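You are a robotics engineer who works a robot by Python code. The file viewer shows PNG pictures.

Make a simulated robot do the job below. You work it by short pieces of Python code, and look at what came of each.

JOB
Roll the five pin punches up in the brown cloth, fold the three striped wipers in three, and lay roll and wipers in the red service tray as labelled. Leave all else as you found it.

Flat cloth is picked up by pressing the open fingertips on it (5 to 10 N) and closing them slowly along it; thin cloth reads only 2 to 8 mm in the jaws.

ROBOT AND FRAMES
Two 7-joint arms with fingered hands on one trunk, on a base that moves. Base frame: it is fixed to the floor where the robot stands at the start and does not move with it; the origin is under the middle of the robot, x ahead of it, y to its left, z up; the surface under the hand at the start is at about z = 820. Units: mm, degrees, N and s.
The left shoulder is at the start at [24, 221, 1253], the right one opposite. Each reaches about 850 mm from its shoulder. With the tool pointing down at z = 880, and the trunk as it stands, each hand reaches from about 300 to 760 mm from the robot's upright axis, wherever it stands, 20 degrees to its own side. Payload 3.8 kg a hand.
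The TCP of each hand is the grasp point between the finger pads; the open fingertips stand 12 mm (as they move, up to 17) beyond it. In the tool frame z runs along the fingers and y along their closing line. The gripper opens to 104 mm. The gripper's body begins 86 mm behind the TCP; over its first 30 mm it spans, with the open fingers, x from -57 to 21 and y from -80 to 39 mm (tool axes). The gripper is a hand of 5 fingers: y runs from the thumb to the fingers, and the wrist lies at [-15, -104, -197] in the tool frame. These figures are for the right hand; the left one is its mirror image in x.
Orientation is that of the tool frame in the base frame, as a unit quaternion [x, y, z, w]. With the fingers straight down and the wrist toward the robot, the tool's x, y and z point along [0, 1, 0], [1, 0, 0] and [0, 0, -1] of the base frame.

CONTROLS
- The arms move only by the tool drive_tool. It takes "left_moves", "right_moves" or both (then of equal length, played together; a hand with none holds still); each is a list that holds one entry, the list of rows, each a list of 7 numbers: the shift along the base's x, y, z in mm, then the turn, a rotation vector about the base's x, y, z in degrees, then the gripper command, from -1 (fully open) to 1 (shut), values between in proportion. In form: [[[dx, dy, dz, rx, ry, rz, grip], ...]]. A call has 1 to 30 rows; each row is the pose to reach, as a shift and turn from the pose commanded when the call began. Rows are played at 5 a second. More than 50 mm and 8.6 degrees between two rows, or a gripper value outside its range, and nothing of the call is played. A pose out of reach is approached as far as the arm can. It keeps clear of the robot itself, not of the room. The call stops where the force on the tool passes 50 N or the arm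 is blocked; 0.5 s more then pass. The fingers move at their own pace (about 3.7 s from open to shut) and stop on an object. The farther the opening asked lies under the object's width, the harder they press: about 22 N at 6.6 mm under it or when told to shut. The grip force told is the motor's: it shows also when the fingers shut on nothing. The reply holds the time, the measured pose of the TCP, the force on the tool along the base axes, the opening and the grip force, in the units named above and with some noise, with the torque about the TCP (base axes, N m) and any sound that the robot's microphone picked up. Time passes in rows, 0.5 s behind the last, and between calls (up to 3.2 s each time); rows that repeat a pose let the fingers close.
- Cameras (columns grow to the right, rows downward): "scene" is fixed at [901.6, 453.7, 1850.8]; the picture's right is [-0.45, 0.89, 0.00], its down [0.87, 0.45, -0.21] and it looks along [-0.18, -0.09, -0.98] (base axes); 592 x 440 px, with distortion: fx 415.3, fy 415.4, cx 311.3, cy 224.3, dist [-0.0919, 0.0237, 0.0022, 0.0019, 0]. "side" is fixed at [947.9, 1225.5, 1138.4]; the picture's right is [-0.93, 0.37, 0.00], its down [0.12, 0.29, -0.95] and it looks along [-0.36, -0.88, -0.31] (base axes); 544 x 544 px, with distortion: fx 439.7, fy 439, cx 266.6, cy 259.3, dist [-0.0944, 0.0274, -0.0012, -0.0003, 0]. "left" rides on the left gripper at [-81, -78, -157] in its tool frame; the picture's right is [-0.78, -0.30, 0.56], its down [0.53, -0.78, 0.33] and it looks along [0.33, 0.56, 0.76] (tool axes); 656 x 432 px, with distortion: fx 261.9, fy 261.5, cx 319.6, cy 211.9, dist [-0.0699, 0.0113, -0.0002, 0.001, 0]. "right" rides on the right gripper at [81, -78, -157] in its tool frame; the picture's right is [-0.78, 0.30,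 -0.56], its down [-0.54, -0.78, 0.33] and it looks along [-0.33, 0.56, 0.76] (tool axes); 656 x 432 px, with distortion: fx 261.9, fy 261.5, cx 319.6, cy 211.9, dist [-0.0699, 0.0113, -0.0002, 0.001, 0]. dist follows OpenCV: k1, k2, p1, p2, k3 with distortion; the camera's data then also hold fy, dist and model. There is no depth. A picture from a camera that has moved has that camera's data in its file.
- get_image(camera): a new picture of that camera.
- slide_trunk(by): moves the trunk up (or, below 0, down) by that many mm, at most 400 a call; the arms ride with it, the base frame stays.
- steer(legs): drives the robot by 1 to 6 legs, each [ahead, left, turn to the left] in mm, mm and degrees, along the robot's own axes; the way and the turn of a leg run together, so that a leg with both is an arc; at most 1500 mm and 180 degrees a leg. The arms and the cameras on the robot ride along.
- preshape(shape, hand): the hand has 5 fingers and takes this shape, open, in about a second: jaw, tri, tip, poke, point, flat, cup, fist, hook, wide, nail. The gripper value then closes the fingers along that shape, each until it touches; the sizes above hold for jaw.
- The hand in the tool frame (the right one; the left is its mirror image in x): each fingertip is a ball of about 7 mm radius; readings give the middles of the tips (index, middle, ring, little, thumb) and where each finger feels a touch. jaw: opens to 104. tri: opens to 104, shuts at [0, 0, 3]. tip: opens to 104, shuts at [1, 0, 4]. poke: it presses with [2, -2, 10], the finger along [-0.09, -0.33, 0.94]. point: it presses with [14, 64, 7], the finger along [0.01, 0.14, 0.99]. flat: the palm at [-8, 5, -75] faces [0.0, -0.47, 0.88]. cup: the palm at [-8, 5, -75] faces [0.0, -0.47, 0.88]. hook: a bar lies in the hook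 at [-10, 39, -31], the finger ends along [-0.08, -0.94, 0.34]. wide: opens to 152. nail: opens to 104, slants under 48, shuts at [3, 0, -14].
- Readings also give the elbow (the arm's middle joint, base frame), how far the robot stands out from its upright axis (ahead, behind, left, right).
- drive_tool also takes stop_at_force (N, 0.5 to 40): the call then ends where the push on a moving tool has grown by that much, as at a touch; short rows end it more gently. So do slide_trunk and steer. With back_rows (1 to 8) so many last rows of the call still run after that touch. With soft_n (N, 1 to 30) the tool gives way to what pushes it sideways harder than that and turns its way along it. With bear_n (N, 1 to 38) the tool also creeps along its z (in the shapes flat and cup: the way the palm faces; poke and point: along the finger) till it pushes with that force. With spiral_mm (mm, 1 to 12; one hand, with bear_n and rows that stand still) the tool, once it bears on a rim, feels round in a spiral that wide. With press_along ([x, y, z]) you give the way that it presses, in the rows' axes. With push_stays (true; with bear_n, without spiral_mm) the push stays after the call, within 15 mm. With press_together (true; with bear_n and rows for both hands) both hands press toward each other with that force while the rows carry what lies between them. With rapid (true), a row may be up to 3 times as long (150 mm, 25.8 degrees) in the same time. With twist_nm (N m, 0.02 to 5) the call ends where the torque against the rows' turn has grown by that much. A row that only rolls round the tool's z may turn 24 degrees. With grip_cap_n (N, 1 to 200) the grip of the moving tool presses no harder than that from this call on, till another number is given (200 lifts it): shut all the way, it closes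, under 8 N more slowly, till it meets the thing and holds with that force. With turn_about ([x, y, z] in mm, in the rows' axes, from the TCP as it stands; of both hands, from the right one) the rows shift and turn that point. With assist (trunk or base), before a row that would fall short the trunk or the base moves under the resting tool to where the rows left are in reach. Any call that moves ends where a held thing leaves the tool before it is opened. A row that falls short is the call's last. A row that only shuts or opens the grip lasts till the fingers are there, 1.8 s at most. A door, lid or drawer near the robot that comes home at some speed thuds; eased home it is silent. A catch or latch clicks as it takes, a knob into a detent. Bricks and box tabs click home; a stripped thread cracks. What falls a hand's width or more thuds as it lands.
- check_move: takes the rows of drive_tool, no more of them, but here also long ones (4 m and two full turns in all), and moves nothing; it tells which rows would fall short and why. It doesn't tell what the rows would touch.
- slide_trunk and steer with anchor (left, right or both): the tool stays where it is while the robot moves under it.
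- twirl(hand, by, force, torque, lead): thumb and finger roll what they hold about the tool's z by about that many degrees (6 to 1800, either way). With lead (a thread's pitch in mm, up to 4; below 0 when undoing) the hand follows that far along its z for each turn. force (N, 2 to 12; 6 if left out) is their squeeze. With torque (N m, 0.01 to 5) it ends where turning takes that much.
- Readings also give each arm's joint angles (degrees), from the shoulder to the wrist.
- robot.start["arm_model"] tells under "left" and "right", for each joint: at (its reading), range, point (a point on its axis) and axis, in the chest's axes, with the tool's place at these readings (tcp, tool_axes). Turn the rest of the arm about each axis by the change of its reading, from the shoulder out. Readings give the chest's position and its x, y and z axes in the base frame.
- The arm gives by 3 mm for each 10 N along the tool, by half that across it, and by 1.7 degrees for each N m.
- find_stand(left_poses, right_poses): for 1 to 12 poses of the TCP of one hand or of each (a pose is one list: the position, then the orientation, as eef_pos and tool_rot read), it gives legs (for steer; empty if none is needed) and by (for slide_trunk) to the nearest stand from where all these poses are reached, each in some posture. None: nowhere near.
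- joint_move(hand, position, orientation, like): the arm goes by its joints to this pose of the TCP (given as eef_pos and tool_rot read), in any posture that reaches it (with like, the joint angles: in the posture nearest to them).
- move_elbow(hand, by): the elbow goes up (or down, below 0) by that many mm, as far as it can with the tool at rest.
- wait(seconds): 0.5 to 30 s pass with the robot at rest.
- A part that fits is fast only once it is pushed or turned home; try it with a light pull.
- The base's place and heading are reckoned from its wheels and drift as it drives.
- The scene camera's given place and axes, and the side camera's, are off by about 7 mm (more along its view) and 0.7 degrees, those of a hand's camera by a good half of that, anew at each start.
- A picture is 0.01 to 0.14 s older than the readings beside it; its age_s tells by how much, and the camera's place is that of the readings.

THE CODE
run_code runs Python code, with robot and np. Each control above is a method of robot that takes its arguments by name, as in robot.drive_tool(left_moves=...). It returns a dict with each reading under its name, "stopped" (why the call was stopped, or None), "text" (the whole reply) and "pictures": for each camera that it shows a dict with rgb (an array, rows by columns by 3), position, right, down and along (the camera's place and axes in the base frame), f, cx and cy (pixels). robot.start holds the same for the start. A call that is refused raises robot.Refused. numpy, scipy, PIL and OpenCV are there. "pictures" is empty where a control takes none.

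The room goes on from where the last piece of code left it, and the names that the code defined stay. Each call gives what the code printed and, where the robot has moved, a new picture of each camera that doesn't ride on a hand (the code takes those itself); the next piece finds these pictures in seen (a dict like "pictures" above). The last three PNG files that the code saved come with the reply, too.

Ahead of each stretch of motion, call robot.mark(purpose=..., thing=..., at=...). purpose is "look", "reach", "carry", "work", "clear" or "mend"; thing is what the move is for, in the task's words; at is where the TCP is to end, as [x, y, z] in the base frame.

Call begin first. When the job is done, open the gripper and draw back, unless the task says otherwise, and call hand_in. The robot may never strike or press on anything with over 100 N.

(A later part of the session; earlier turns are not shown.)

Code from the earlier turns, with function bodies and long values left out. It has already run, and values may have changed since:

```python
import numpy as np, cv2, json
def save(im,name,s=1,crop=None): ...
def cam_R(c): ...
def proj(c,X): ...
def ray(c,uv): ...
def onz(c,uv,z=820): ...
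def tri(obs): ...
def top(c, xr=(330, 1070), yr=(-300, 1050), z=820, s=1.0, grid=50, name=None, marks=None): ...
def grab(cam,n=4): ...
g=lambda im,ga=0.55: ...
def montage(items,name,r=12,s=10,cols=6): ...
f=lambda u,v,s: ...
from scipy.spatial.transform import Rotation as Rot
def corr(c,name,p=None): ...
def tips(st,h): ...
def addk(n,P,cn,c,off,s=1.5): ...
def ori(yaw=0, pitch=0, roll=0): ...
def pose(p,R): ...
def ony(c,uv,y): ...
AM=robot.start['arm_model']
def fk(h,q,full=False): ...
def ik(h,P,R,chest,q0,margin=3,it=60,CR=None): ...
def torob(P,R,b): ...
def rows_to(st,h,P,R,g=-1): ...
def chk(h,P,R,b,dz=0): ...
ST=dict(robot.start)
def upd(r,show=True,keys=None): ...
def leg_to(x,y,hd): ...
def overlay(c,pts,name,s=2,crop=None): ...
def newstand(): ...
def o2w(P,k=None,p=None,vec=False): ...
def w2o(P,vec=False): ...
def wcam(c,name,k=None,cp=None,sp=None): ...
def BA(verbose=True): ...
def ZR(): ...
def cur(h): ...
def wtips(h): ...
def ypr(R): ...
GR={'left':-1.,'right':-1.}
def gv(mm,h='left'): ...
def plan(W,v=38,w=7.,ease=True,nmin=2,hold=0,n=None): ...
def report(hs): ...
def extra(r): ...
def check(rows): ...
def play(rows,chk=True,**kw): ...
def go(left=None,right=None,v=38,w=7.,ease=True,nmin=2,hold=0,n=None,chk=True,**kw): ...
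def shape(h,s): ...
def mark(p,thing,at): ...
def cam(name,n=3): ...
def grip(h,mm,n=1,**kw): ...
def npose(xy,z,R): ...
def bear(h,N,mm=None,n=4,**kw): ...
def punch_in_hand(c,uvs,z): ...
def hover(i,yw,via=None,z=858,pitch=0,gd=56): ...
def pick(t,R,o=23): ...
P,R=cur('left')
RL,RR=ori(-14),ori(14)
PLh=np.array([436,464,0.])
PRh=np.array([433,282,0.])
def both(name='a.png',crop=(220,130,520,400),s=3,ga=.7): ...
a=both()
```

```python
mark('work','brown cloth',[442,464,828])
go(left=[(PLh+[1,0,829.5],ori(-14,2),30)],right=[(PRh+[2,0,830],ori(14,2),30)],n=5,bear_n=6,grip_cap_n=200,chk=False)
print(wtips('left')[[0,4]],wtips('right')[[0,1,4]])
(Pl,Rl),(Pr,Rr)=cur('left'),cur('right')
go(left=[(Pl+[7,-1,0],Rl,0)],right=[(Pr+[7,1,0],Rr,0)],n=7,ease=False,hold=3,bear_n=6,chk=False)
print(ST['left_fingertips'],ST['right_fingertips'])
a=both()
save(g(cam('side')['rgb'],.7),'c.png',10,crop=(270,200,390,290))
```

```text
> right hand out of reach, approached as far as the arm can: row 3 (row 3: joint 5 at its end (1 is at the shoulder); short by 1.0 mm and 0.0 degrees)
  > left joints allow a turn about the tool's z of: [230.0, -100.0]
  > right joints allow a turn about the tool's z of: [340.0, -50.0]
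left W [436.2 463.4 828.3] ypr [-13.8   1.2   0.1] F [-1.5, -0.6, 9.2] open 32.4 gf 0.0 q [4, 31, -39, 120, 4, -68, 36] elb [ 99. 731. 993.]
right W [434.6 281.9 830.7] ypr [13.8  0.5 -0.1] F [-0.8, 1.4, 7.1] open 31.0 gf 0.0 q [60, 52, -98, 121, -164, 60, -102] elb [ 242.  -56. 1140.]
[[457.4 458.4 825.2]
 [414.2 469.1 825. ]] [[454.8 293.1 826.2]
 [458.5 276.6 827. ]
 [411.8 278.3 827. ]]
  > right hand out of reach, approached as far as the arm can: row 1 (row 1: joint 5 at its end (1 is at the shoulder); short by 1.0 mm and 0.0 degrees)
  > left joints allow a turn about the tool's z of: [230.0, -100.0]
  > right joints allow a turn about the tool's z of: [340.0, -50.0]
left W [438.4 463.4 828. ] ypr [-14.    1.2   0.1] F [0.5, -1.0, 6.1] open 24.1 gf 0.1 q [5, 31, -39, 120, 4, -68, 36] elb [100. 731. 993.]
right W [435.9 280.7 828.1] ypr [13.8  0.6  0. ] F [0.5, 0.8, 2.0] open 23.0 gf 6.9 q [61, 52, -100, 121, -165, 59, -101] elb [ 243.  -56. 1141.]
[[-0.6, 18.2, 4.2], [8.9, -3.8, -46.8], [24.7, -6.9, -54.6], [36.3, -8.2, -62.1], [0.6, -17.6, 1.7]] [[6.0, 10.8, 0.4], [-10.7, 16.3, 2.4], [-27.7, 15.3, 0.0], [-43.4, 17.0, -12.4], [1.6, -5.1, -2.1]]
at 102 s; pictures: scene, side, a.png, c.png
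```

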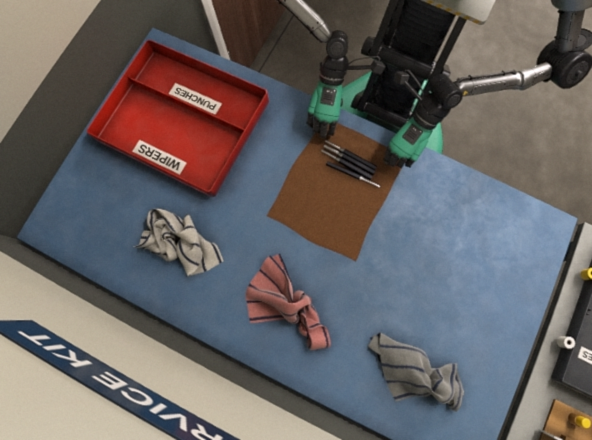

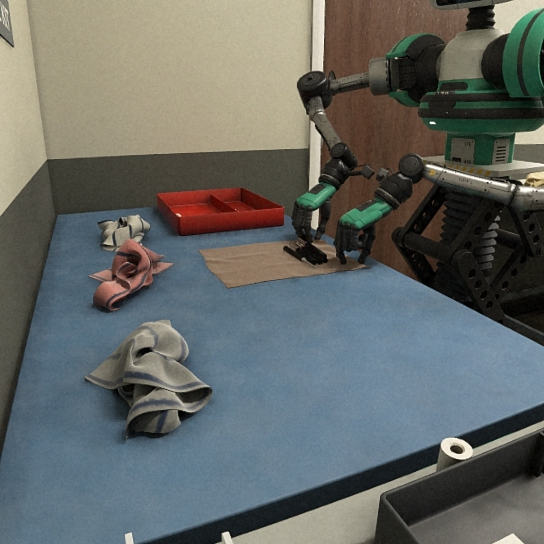

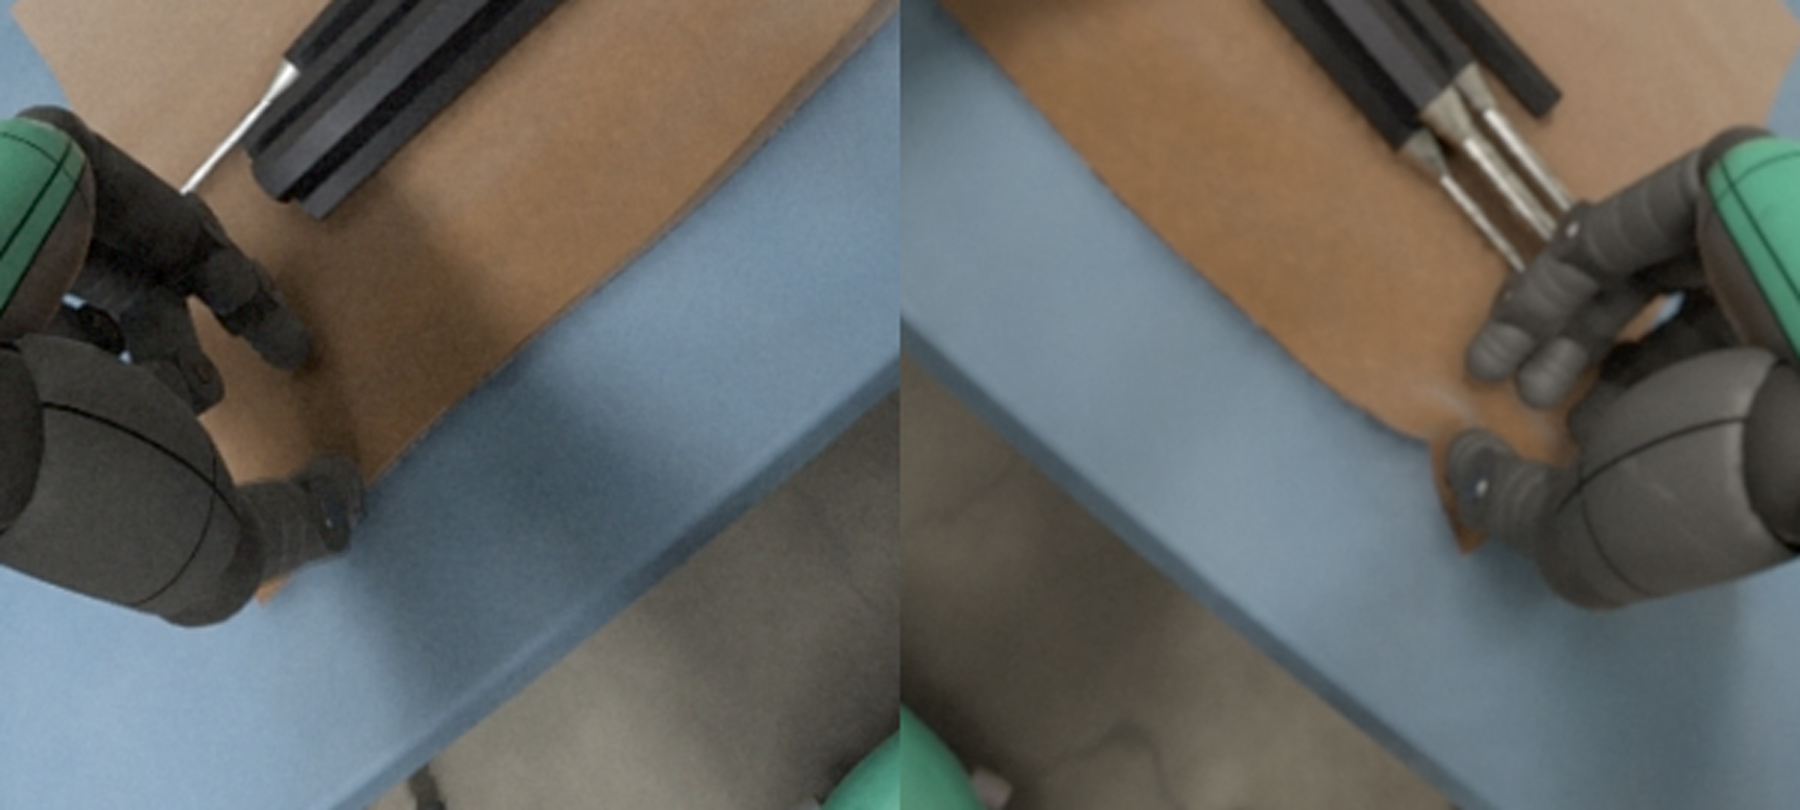

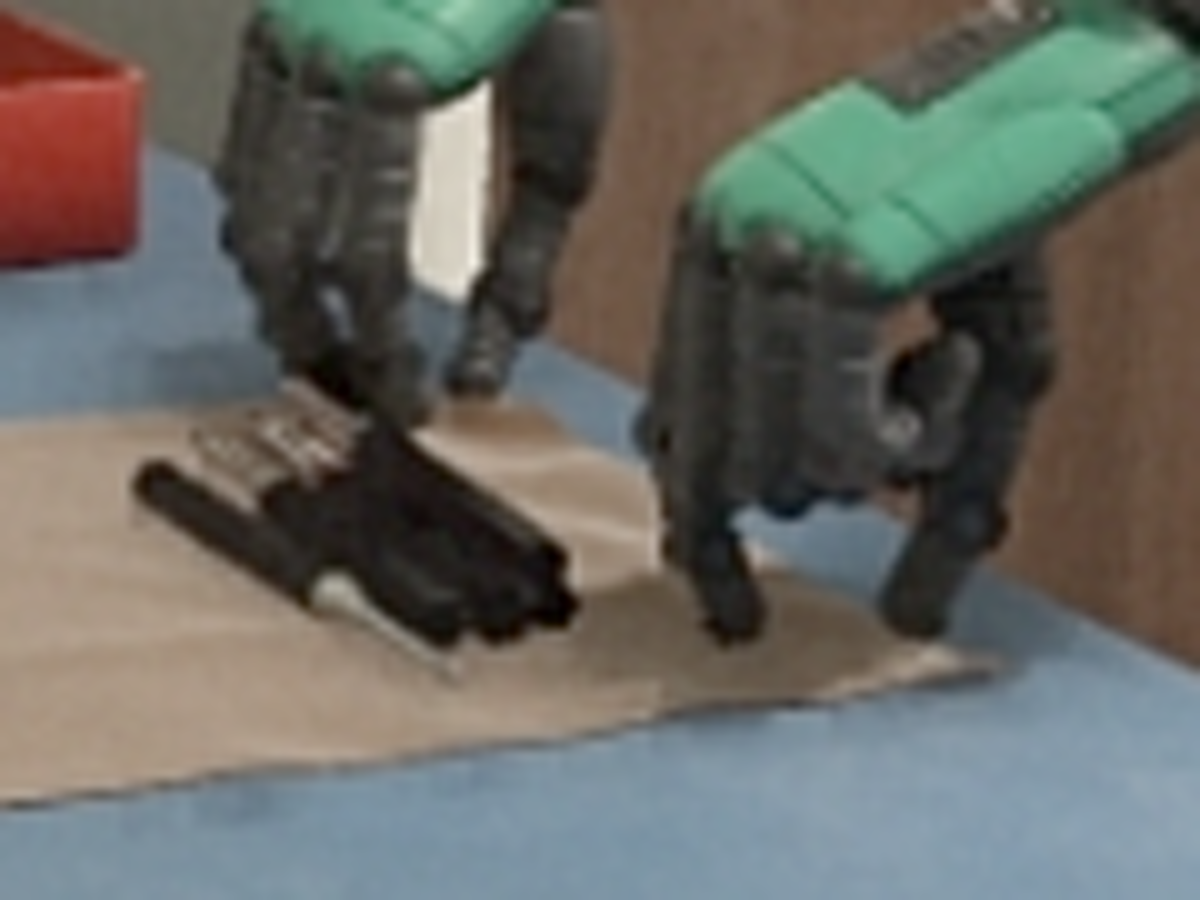

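```python
GR['left']=gv(24);GR['right']=gv(24)
r=upd(robot.move_elbow(hand='right',by=40),False); extra(r); report(['left','right']); print(ST['left_fingertips'],ST['right_fingertips'])
```

```text
left W [438.6 463.8 828.9] ypr [-13.8   1.3   0.1] F [0.8, -0.6, 6.5] open 24.8 gf 0.0 q [5, 31, -39, 120, 4, -68, 36] elb [100. 731. 993.]
right W [435.9 280.7 829.6] ypr [13.7  0.6 -0.2] F [0.9, 0.9, 4.3] open 17.6 gf 0.9 q [88, 43, -129, 121, -164, 54, -80] elb [ 298.  -28. 1217.]
[[-0.2, 19.9, 3.6], [8.9, -3.8, -46.8], [24.7, -6.9, -54.6], [36.3, -8.2, -62.1], [-0.3, -21.4, 3.2]] [[5.4, 14.0, 2.8], [-11.0, 15.1, 3.6], [-26.7, 9.6, 0.7], [-42.7, 11.2, -12.4], [-0.4, -13.8, 2.4]]
at 103 s; pictures: scene, side
```

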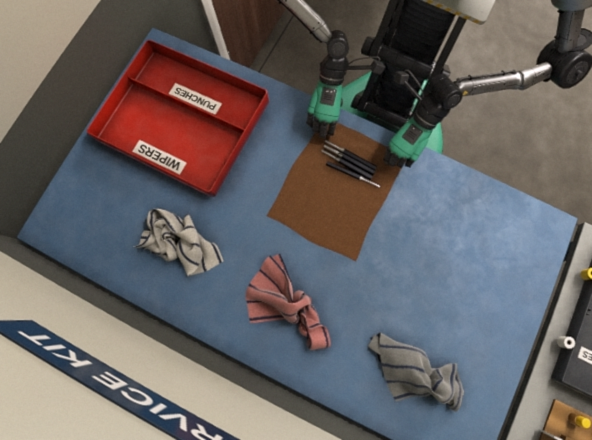

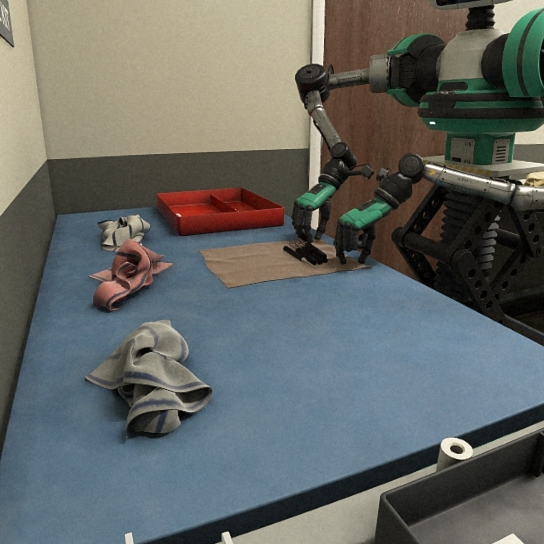

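```python
(Pl,Rl),(Pr,Rr)=cur('left'),cur('right')
GR['right']=gv(18)
go(left=[(Pl+[5,-1,0],Rl,0)],right=[(Pr+[4,0,-0.7],Rr,0)],n=6,ease=False,hold=3,chk=False)
print(ST['left_fingertips'],ST['right_fingertips'])
a=both()
save(g(cam('side')['rgb'],.7),'c.png',10,crop=(270,200,390,290))
```

```text
> left_mean force: [-0.38, 0.2, 1.48]
  > right_mean force: [-0.17, 0.35, 6.49]
  > left joints allow a turn about the tool's z of: [230.0, -90.0]
  > right joints allow a turn about the tool's z of: [340.0, -50.0]
left W [442.2 463.  826.8] ypr [-13.8   1.5  -0.2] F [-0.2, 0.2, 2.2] open 3.2 gf 22.2 q [5, 31, -39, 119, 4, -67, 36] elb [101. 730. 993.]
right W [439.2 280.2 829.6] ypr [13.8  0.7 -0. ] F [0.0, 0.6, 6.4] open 4.3 gf 21.9 q [88, 43, -129, 120, -163, 54, -80] elb [ 298.  -28. 1217.]
[[-1.9, 2.0, 2.2], [7.9, -2.4, -58.9], [25.8, -4.0, -65.0], [37.1, -5.5, -69.6], [1.2, -5.9, 1.3]] [[7.0, 8.3, 4.6], [-9.7, 7.2, 3.8], [-26.8, 3.2, -0.1], [-42.0, 6.6, -12.0], [1.3, -1.6, 0.0]]
at 106 s; pictures: scene, side, a.png, c.png
```

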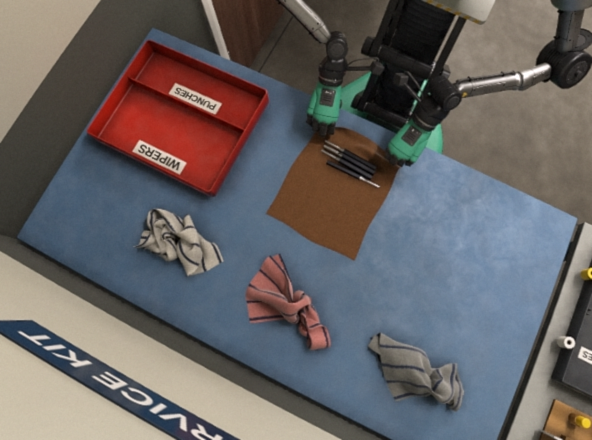

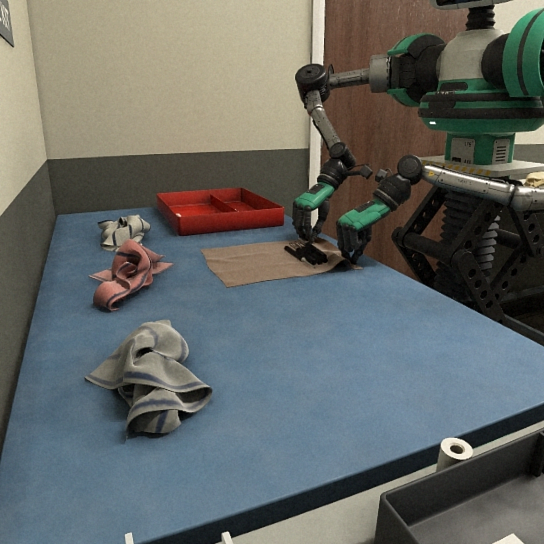

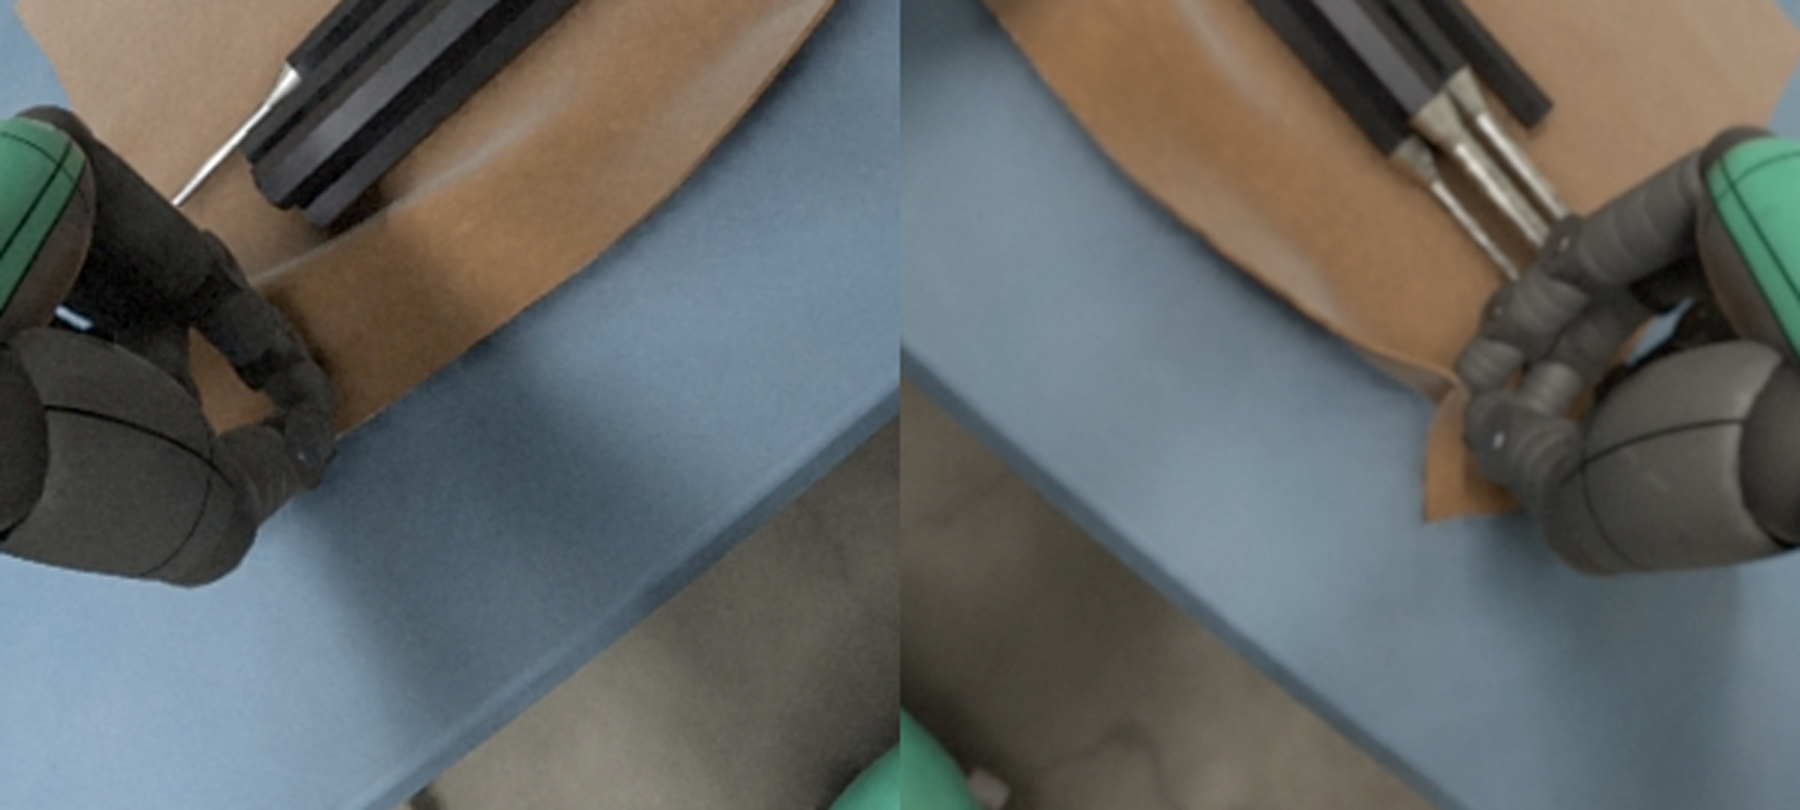

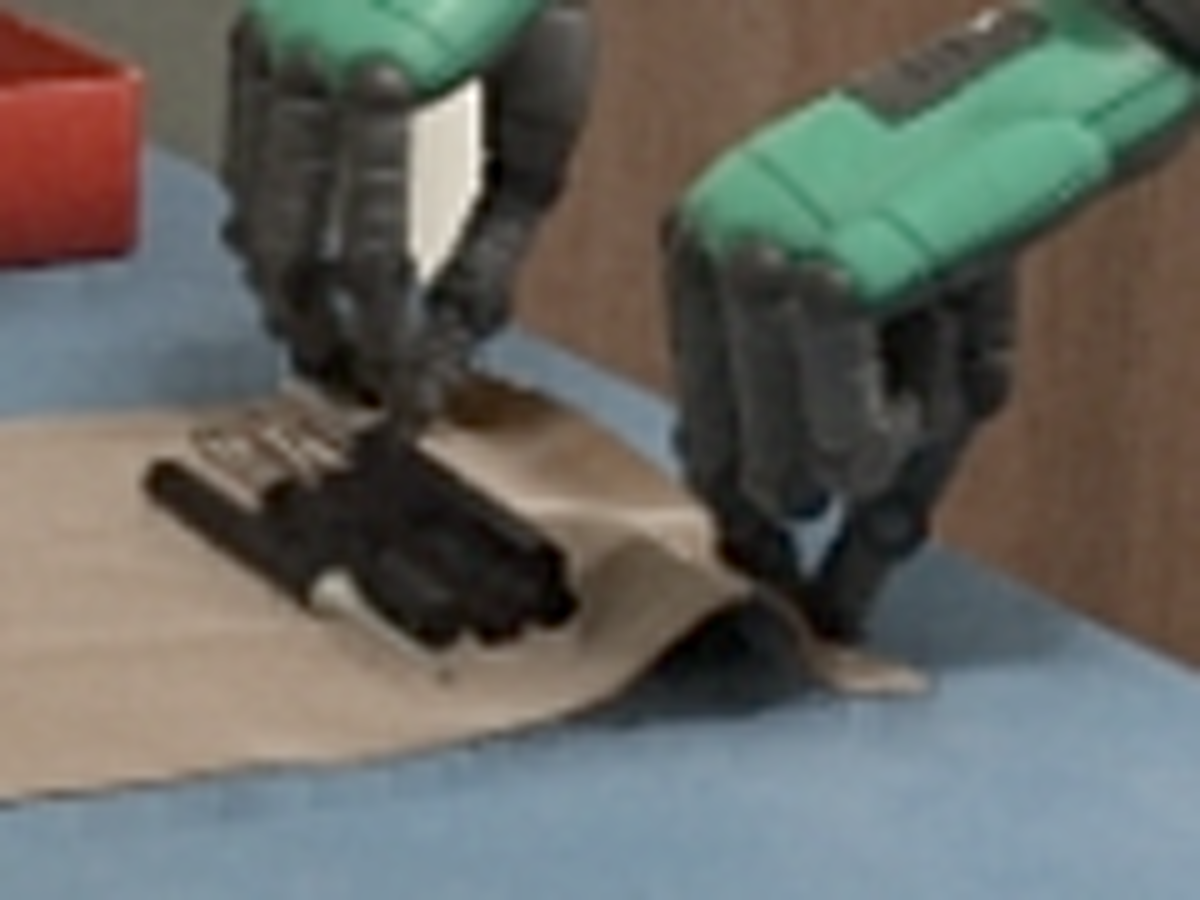

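```python
(Pl,Rl),(Pr,Rr)=cur('left'),cur('right')
mark('work','brown cloth',[550,464,845])
go(left=[(Pl+[8,0,32],ori(-13,0),0)],right=[(Pr+[8,0,30],ori(12,0),0)],v=10,chk=False)
print(ST['left_fingertips'],ST['right_fingertips'])
a=both()
save(g(cam('side')['rgb'],.7),'c.png',10,crop=(270,200,390,290))
```

```text
> left joints allow a turn about the tool's z of: [230.0, -90.0]
  > right joints allow a turn about the tool's z of: [340.0, -50.0]
  > stopped in row 4 (left hand): the held thing left the tool; the commanded pose is now the measured one
STOPPED stopped in row 4 (left hand): the held thing left the tool; the commanded pose is now the measured one
left W [447.9 463.  846.4] ypr [-13.3   0.6   0.1] F [-0.1, -0.3, -0.1] open 0.0 gf 5.8 q [7, 30, -38, 121, 6, -72, 35] elb [112. 726. 993.]
right W [443.9 281.2 845.5] ypr [12.9  0.5 -0.2] F [0.0, 0.3, -0.1] open 0.0 gf 5.0 q [87, 46, -124, 122, -160, 56, -85] elb [ 291.  -36. 1214.]
[[-0.9, 4.9, 3.8], [7.7, -5.2, -50.2], [25.5, -6.9, -58.8], [35.4, -8.4, -63.7], [1.0, -6.8, 2.5]] [[7.4, 7.8, 3.8], [-10.4, 4.9, 3.8], [-27.3, 0.9, 0.2], [-42.7, 3.2, -11.9], [-0.1, 0.2, 0.6]]
at 107 s; pictures: scene, side, a.png, c.png
```

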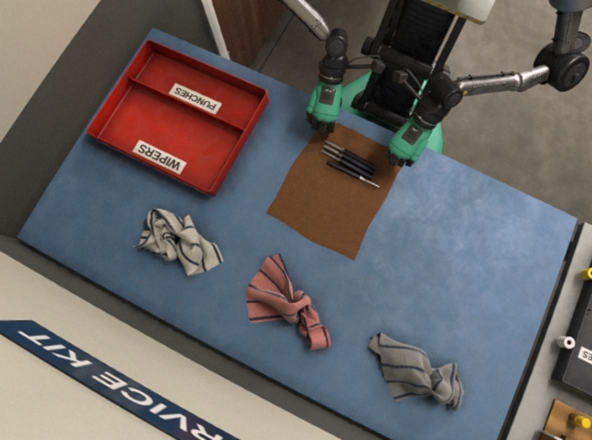

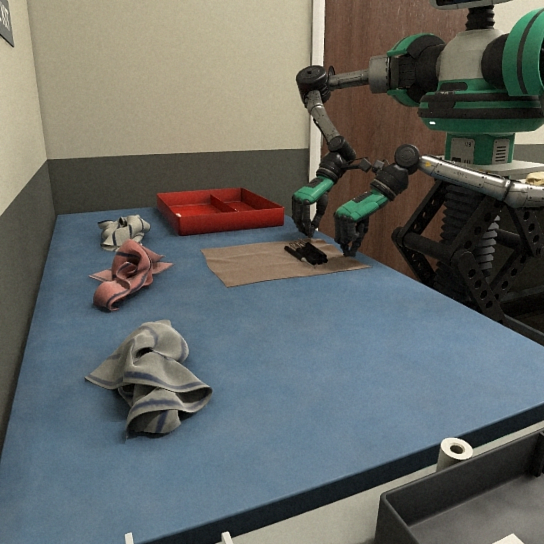

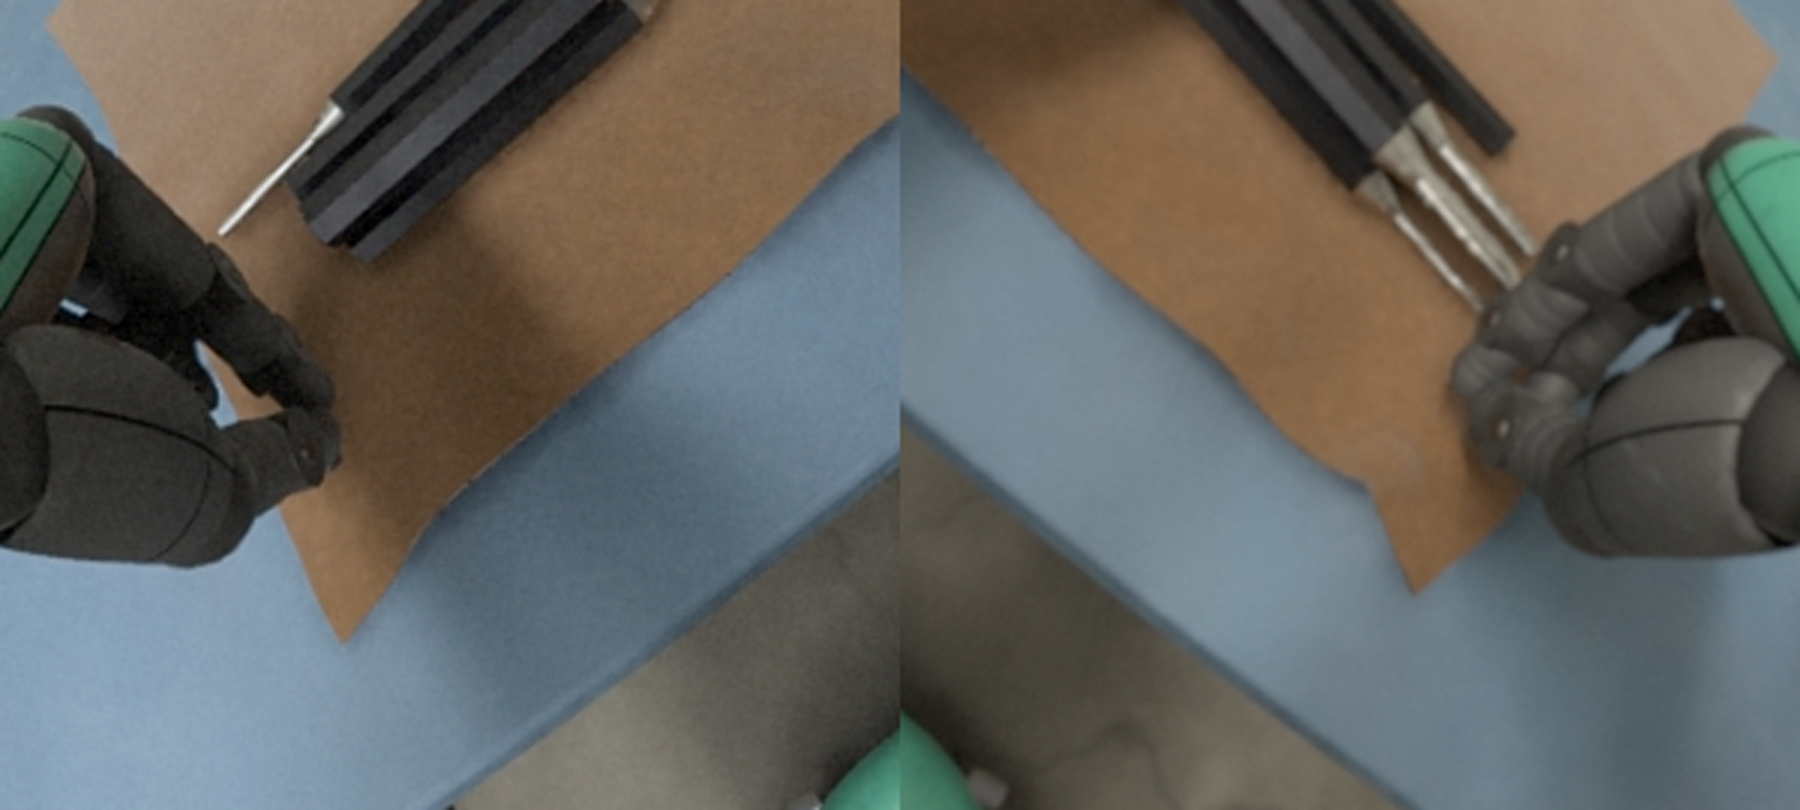

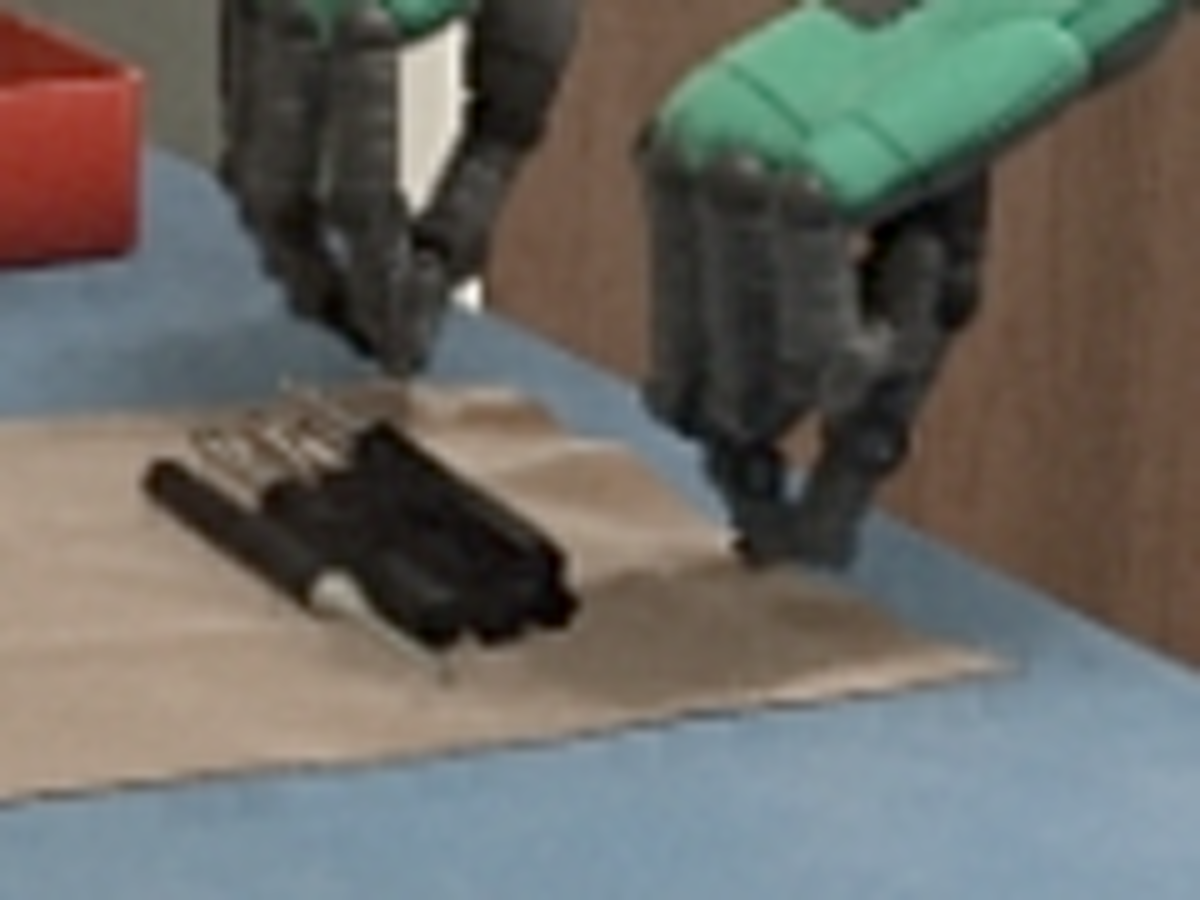

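```python
a=[cam('left',5),cam('right',5)]
def enh(im):
    l=cv2.cvtColor(im,cv2.COLOR_RGB2LAB); l[...,0]=cv2.createCLAHE(3,(4,4)).apply(l[...,0]); return cv2.cvtColor(l,cv2.COLOR_LAB2RGB)
save(np.hstack([enh(top(a[0],xr=(380,600),yr=(300,520),z=819,s=4,grid=20)),enh(top(a[1],xr=(380,600),yr=(230,450),z=819,s=4,grid=20))]),'a.png')
save(np.hstack([enh(a[0]['rgb']),enh(a[1]['rgb'])]),'b.png',1.5)
top(cam('scene'),xr=(380,760),yr=(200,560),z=822,s=2.5,grid=20,name='c.png')
```

```text
at 107 s; pictures: a.png, b.png, c.png
```

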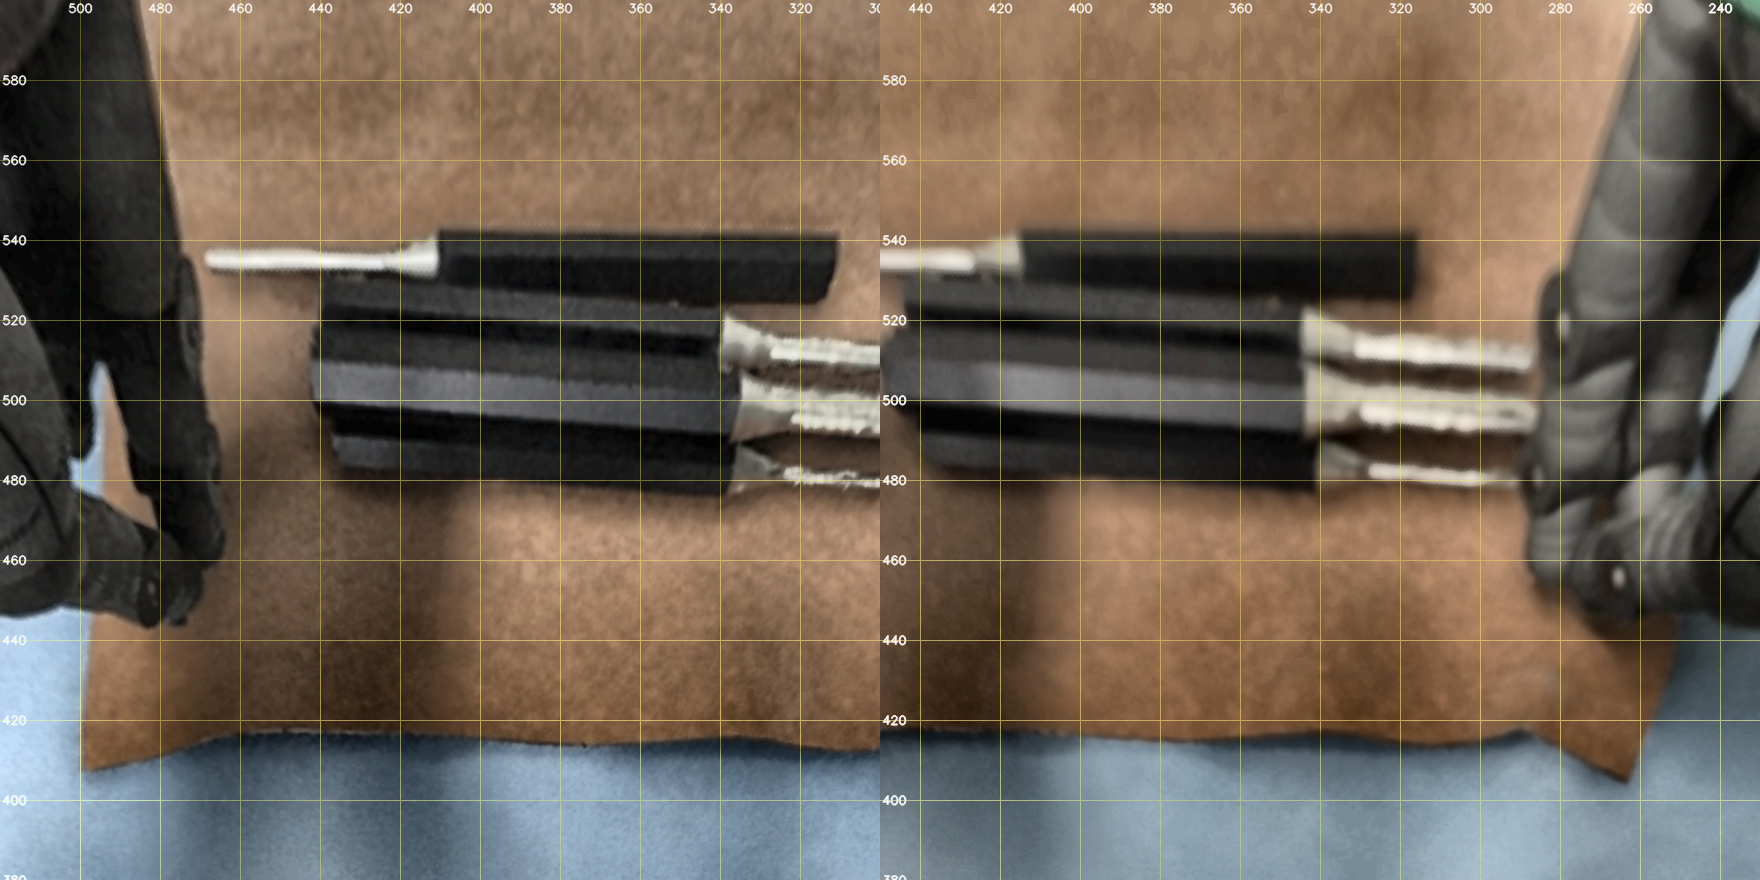

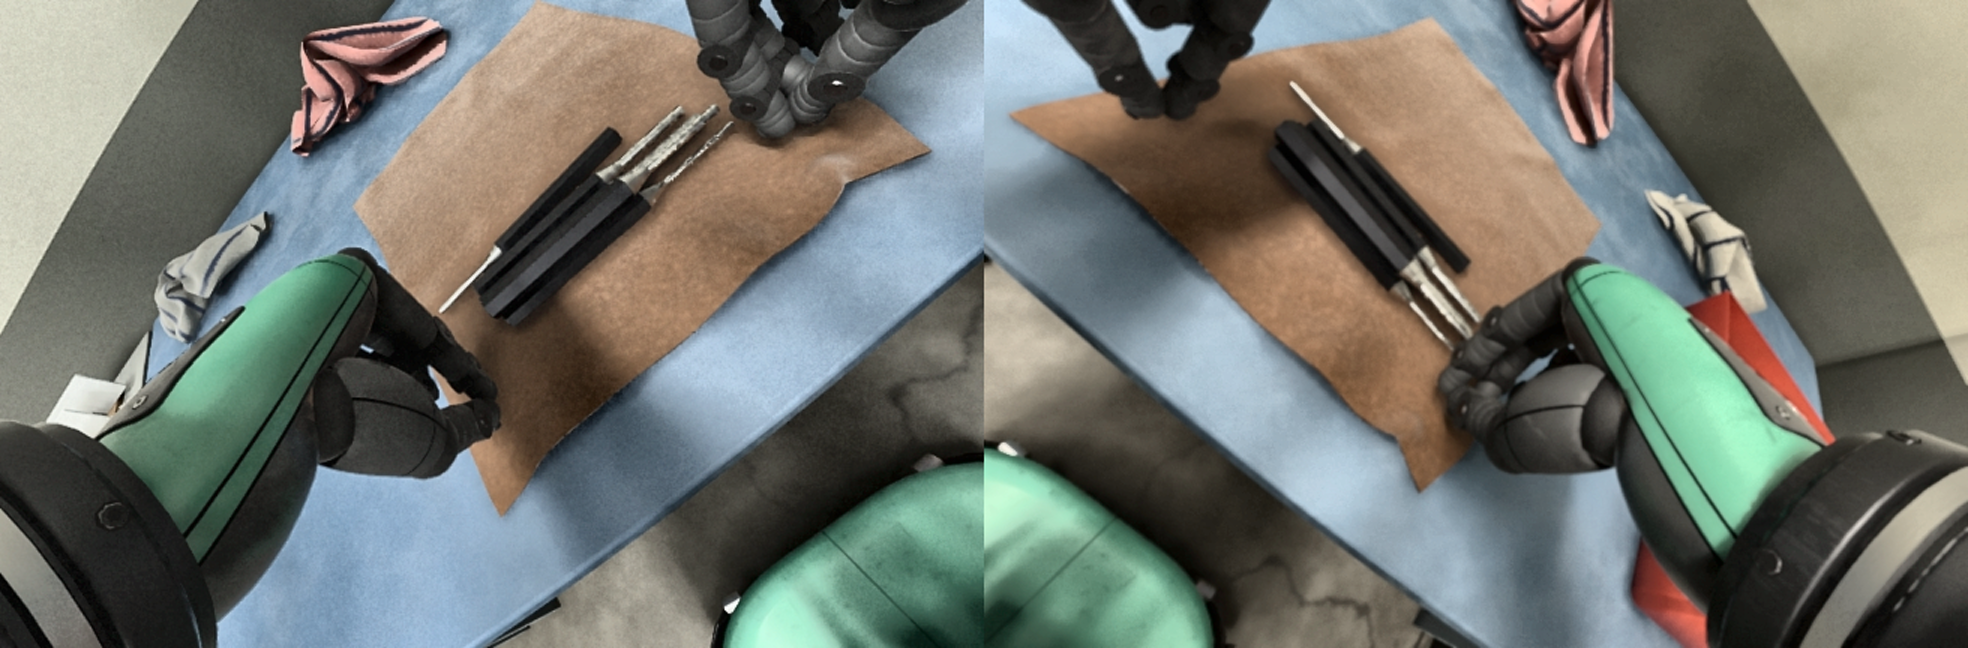

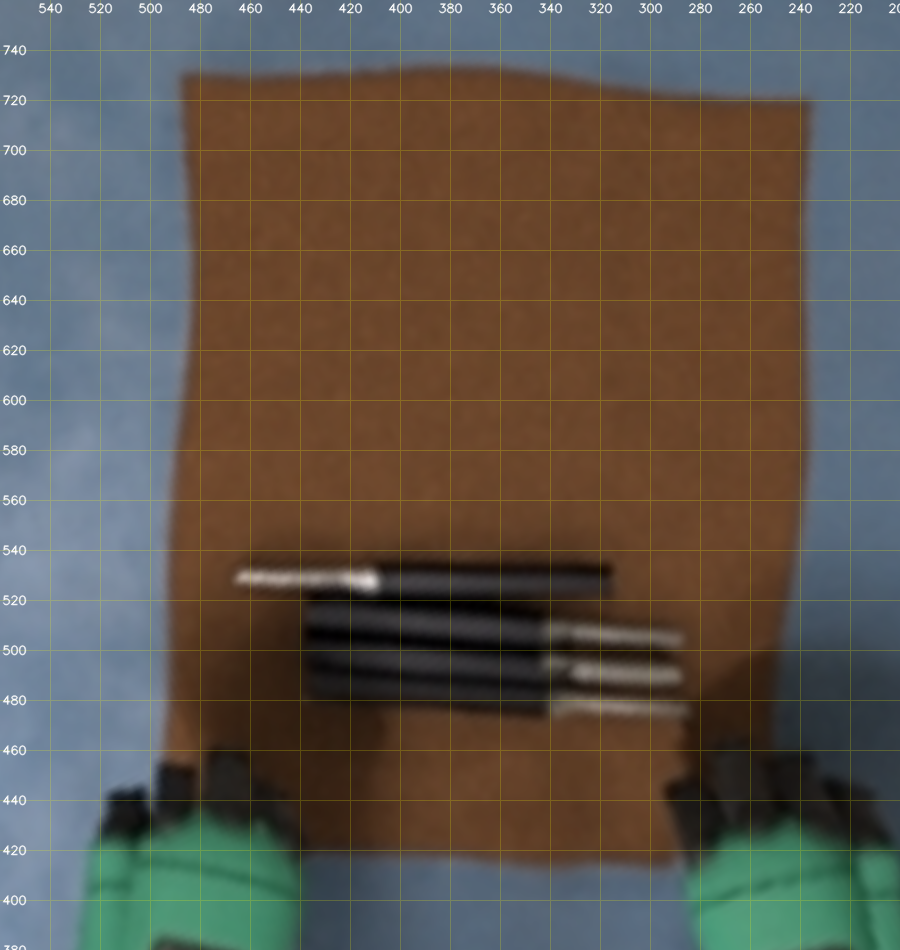

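```python
def wik(h,P,R,q0):
    CR=np.array(ST['chest axes']).T
    return ik(h,w2o(P),ZR().inv()*R,np.array(ST['chest position']),q0,CR=CR)
qR=np.array(ST['right_joint angles']); qL=np.array(ST['left_joint angles'])
print(AM['left']['at'],AM['right']['at'])
# mirror test
p,r_=fk('left',qL); p2,r2=fk('right',qL); print(p,p2); print(r_.round(2),r2.round(2))
for nm,P,R in [('hover',[425,270,880],ori(80)),('pinch',[425,280,829],ori(80)),('over',[540,300,860],ori(80,0,0)),('y0',[500,376,840],ori(0)),('tray',[650,-85,850],ori(0))]:
    for q0 in (qR,[5,31,-39,120,4,-68,36],[5,31,-39,120,4,-68,-36],[5,31,39,120,4,-68,36]):
        q,e,pts=wik('right',P,R,q0); print(nm,q.round(0),round(e),pts[3].round(0))
```

```text
[-13.42, 28.15, 33.31, 131.03, 42.67, -88.23, -3.18] [69.63, 19.39, -68.49, 95.21, -144.96, 89.49, -115.43]
[ 434.4   83.1 -387. ] [ 434.3  -83.2 -386.9]
[[ 0.2  1.   0.1]
 [ 1.  -0.2 -0. ]
 [ 0.   0.1 -1. ]] [[-0.2  1.   0.1]
 [ 1.   0.2  0. ]
 [-0.   0.1 -1. ]]
hover [ 110.   46. -144.  120. -118.   12. -169.] 32 [ 285.  -41. 1295.]
hover [ 31.  52. -49. 113.  77. -61. -39.] 0 [ 182.  -62. 1089.]
hover [ 13.  34. -24. 113.  64. -80. -46.] 0 [ 143.    1. 1013.]
hover [ 23.  46. -38. 113.  72. -68. -41.] 0 [ 167.  -44. 1059.]
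pinch [ 100.   42. -144.  110. -161.   -0. -131.] 29 [ 301.  -28. 1256.]
pinch [ 31.  49. -55. 107.  75. -55. -42.] 0 [ 185.  -51. 1076.]
pinch [ 12.  33. -28. 107.  62. -73. -50.] 0 [ 138.    8. 1007.]
pinch [ 19.  42. -39. 107.  68. -64. -46.] 0 [ 159.  -25. 1038.]
over [ 102.   29. -144.   87. -161.  -18. -118.] 37 [ 336.   30. 1271.]
over [ 46.  33. -53.  82.  79. -64. -51.] 0 [ 260.   17. 1075.]
over [ 33.  20. -29.  82.  61. -79. -56.] 0 [ 234.   69. 1024.]
over [ 40.  28. -43.  82.  72. -70. -52.] 0 [ 249.   34. 1053.]
y0 [  82.   22. -115.  102. -148.   67.  -78.] 0 [ 344.   69. 1187.]
y0 [ 18.   9. -44. 102.  -9. -79.  45.] 0 [167. 128. 976.]
y0 [  4. -10. -26. 102. -24. -73.  24.] 0 [103. 221. 968.]
y0 [ 11.   1. -35. 102. -16. -77.  35.] 0 [135. 168. 966.]
tray [  80.   56. -110.   59.  -90.   23. -169.] 12 [ 253.  -70. 1202.]
tray [ 41.  42. -25.  54.  55. -49. -12.] 0 [ 231.  -32. 1092.]
tray [ 37.  31.  -2.  54.  39. -57. -21.] 0 [ 238.    4. 1064.]
tray [ 38.  36. -11.  54.  46. -54. -17.] 0 [ 234.  -12. 1074.]
at 107 s; pictures: none, as the robot has not moved
```

```python
def wfk(h,q):
    p,r,pts,ax=fk(h,q,True); CR=np.array(ST['chest axes']).T; ch=np.array(ST['chest position'])
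    return o2w(CR@p+ch), ZR()*Rot.from_matrix(CR@r), o2w(pts@CR.T+ch)
for Ps,Rs,Pe,Re in [([470,220,940],ori(15),[440,250,930],ori(75)),([450,260,900],ori(15),[430,260,900],ori(75))]:
    qs,e,_=wik('right',Ps,Rs,qR); qe,e2,_=wik('right',Pe,Re,[13,34,-24,113,64,-80,-46]); print(qs,e,qe,e2)
    for t in np.linspace(0,1,11):
        P,R,pts=wfk('right',qs+(qe-qs)*t); print('  ',P,'cam',P+R.apply([81,-78,-157]),'elb',pts[3])
```

```text
[ 106.3   61.2 -126.9  128.3 -139.7   48.7 -106.4] 0.05066630145156495 [ 16.2  36.  -19.1 116.1  66.2 -83.9 -39.5] 0.03917843161231076
   [470. 220. 940.] cam [ 373.7  278.  1097. ] elb [ 228.8  -84.5 1273.2]
   [425.  327.3 961.1] cam [ 382.9  309.5 1148.8] elb [ 242.8  -75.8 1253.5]
   [ 402.3  414.4 1029.8] cam [ 410.5  314.9 1195.1] elb [ 253.1  -66.8 1230.4]
   [ 417.   460.7 1121.3] cam [ 449.2  296.7 1218.1] elb [ 259.   -57.9 1204.5]
   [ 469.2  457.7 1199.7] cam [ 484.9  265.4 1208. ] elb [ 259.9  -49.1 1176.8]
   [ 541.   413.4 1231.9] cam [ 502.5  235.2 1168.5] elb [ 255.6  -40.5 1148.1]
   [ 603.3  349.2 1203.5] cam [ 493.2  216.9 1115.9] elb [ 245.8  -32.3 1119.4]
   [ 627.9  290.6 1126.1] cam [ 459.5  213.2 1072. ] elb [ 230.3  -24.4 1091.6]
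   [ 601.7  255.5 1032.1] cam [ 413.6  217.1 1052.8] elb [ 209.4  -17.  1065.7]
   [531.7 246.4 958.8] cam [ 371.   215.4 1061.2] elb [ 183.3   -9.9 1042.7]
   [440. 250. 930.] cam [ 341.6  195.6 1087. ] elb [ 152.3   -3.1 1023.7]
[  97.1   53.1 -125.   127.7 -150.3   53.1  -94.5] 0.15556793670588975 [ 12.7  35.3 -21.  115.8  63.2 -80.2 -40.8] 0.004462321079383565
   [450.  260.  900.1] cam [ 353.6  318.  1057.1] elb [ 263.6  -59.  1250.4]
   [389.8 359.1 915. ] cam [ 361.2  348.8 1105.7] elb [ 270.3  -51.3 1225.8]
   [357.4 444.5 982. ] cam [ 389.8  355.4 1150.2] elb [ 273.   -43.8 1199.7]
   [ 370.3  493.8 1075.8] cam [ 430.9  338.3 1173. ] elb [ 271.3  -36.6 1172.7]
   [ 427.9  495.  1158.5] cam [ 469.1  306.4 1164.3] elb [ 265.2  -29.8 1145.6]
   [ 509.2  452.4 1195. ] cam [ 488.4  272.6 1127.8] elb [ 254.6  -23.5 1118.9]
   [ 580.9  385.5 1169.7] cam [ 480.4  248.  1078.8] elb [ 239.6  -17.7 1093.4]
   [ 612.5  320.2 1094.1] cam [ 447.7  236.6 1037.9] elb [ 220.1  -12.4 1069.8]
   [ 590.   276.6 1000.7] cam [ 402.8  233.6 1020.4] elb [ 196.6   -7.7 1048.6]
   [521.3 260.2 927.6] cam [ 360.7  227.3 1029.8] elb [ 169.1   -3.4 1030.7]
   [430. 260. 900.] cam [ 331.6  205.6 1057. ] elb [ 138.3    0.4 1016.6]
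at 107 s; pictures: none, as the robot has not moved
```

```python
mark('mend','brown cloth',[425,285,829])
go(left=[([445,475,875],ori(-30),20),([425,480,885],ori(-80),55)],right=[([455,260,885],ori(12),20),([470,190,930],ori(15),45)])
def jmove(h,P,R,like):
    r=upd(robot.joint_move(hand=h,position=[float(v) for v in w2o(P)],orientation=[float(v) for v in (ZR().inv()*R).as_quat()],like=[float(v) for v in like]),False); extra(r); report([h]); return r
try:
    jmove('right',[430,255,905],ori(78),[15,36,-20,116,65,-82,-40])
except robot.Refused as e: print('refused',e)
```

```text
> left joints allow a turn about the tool's z of: [170.0, -140.0]
  > right joints allow a turn about the tool's z of: [320.0, -30.0]
left W [425.3 479.8 884.7] ypr [-80.3   0.    0.1] F [-0.2, -0.2, 0.3] open 53.3 gf 0.0 q [24, 46, -40, 114, 71, -67, -38] elb [ 167.  795. 1060.]
right W [469.6 189.8 930.1] ypr [15.   0.1  0.1] F [0.1, 0.4, -0.1] open 43.6 gf 0.1 q [102, 68, -124, 128, -140, 46, -114] elb [ 204. -107. 1256.]
refused it found no way there; nothing moved
at 110 s; pictures: scene, side
```

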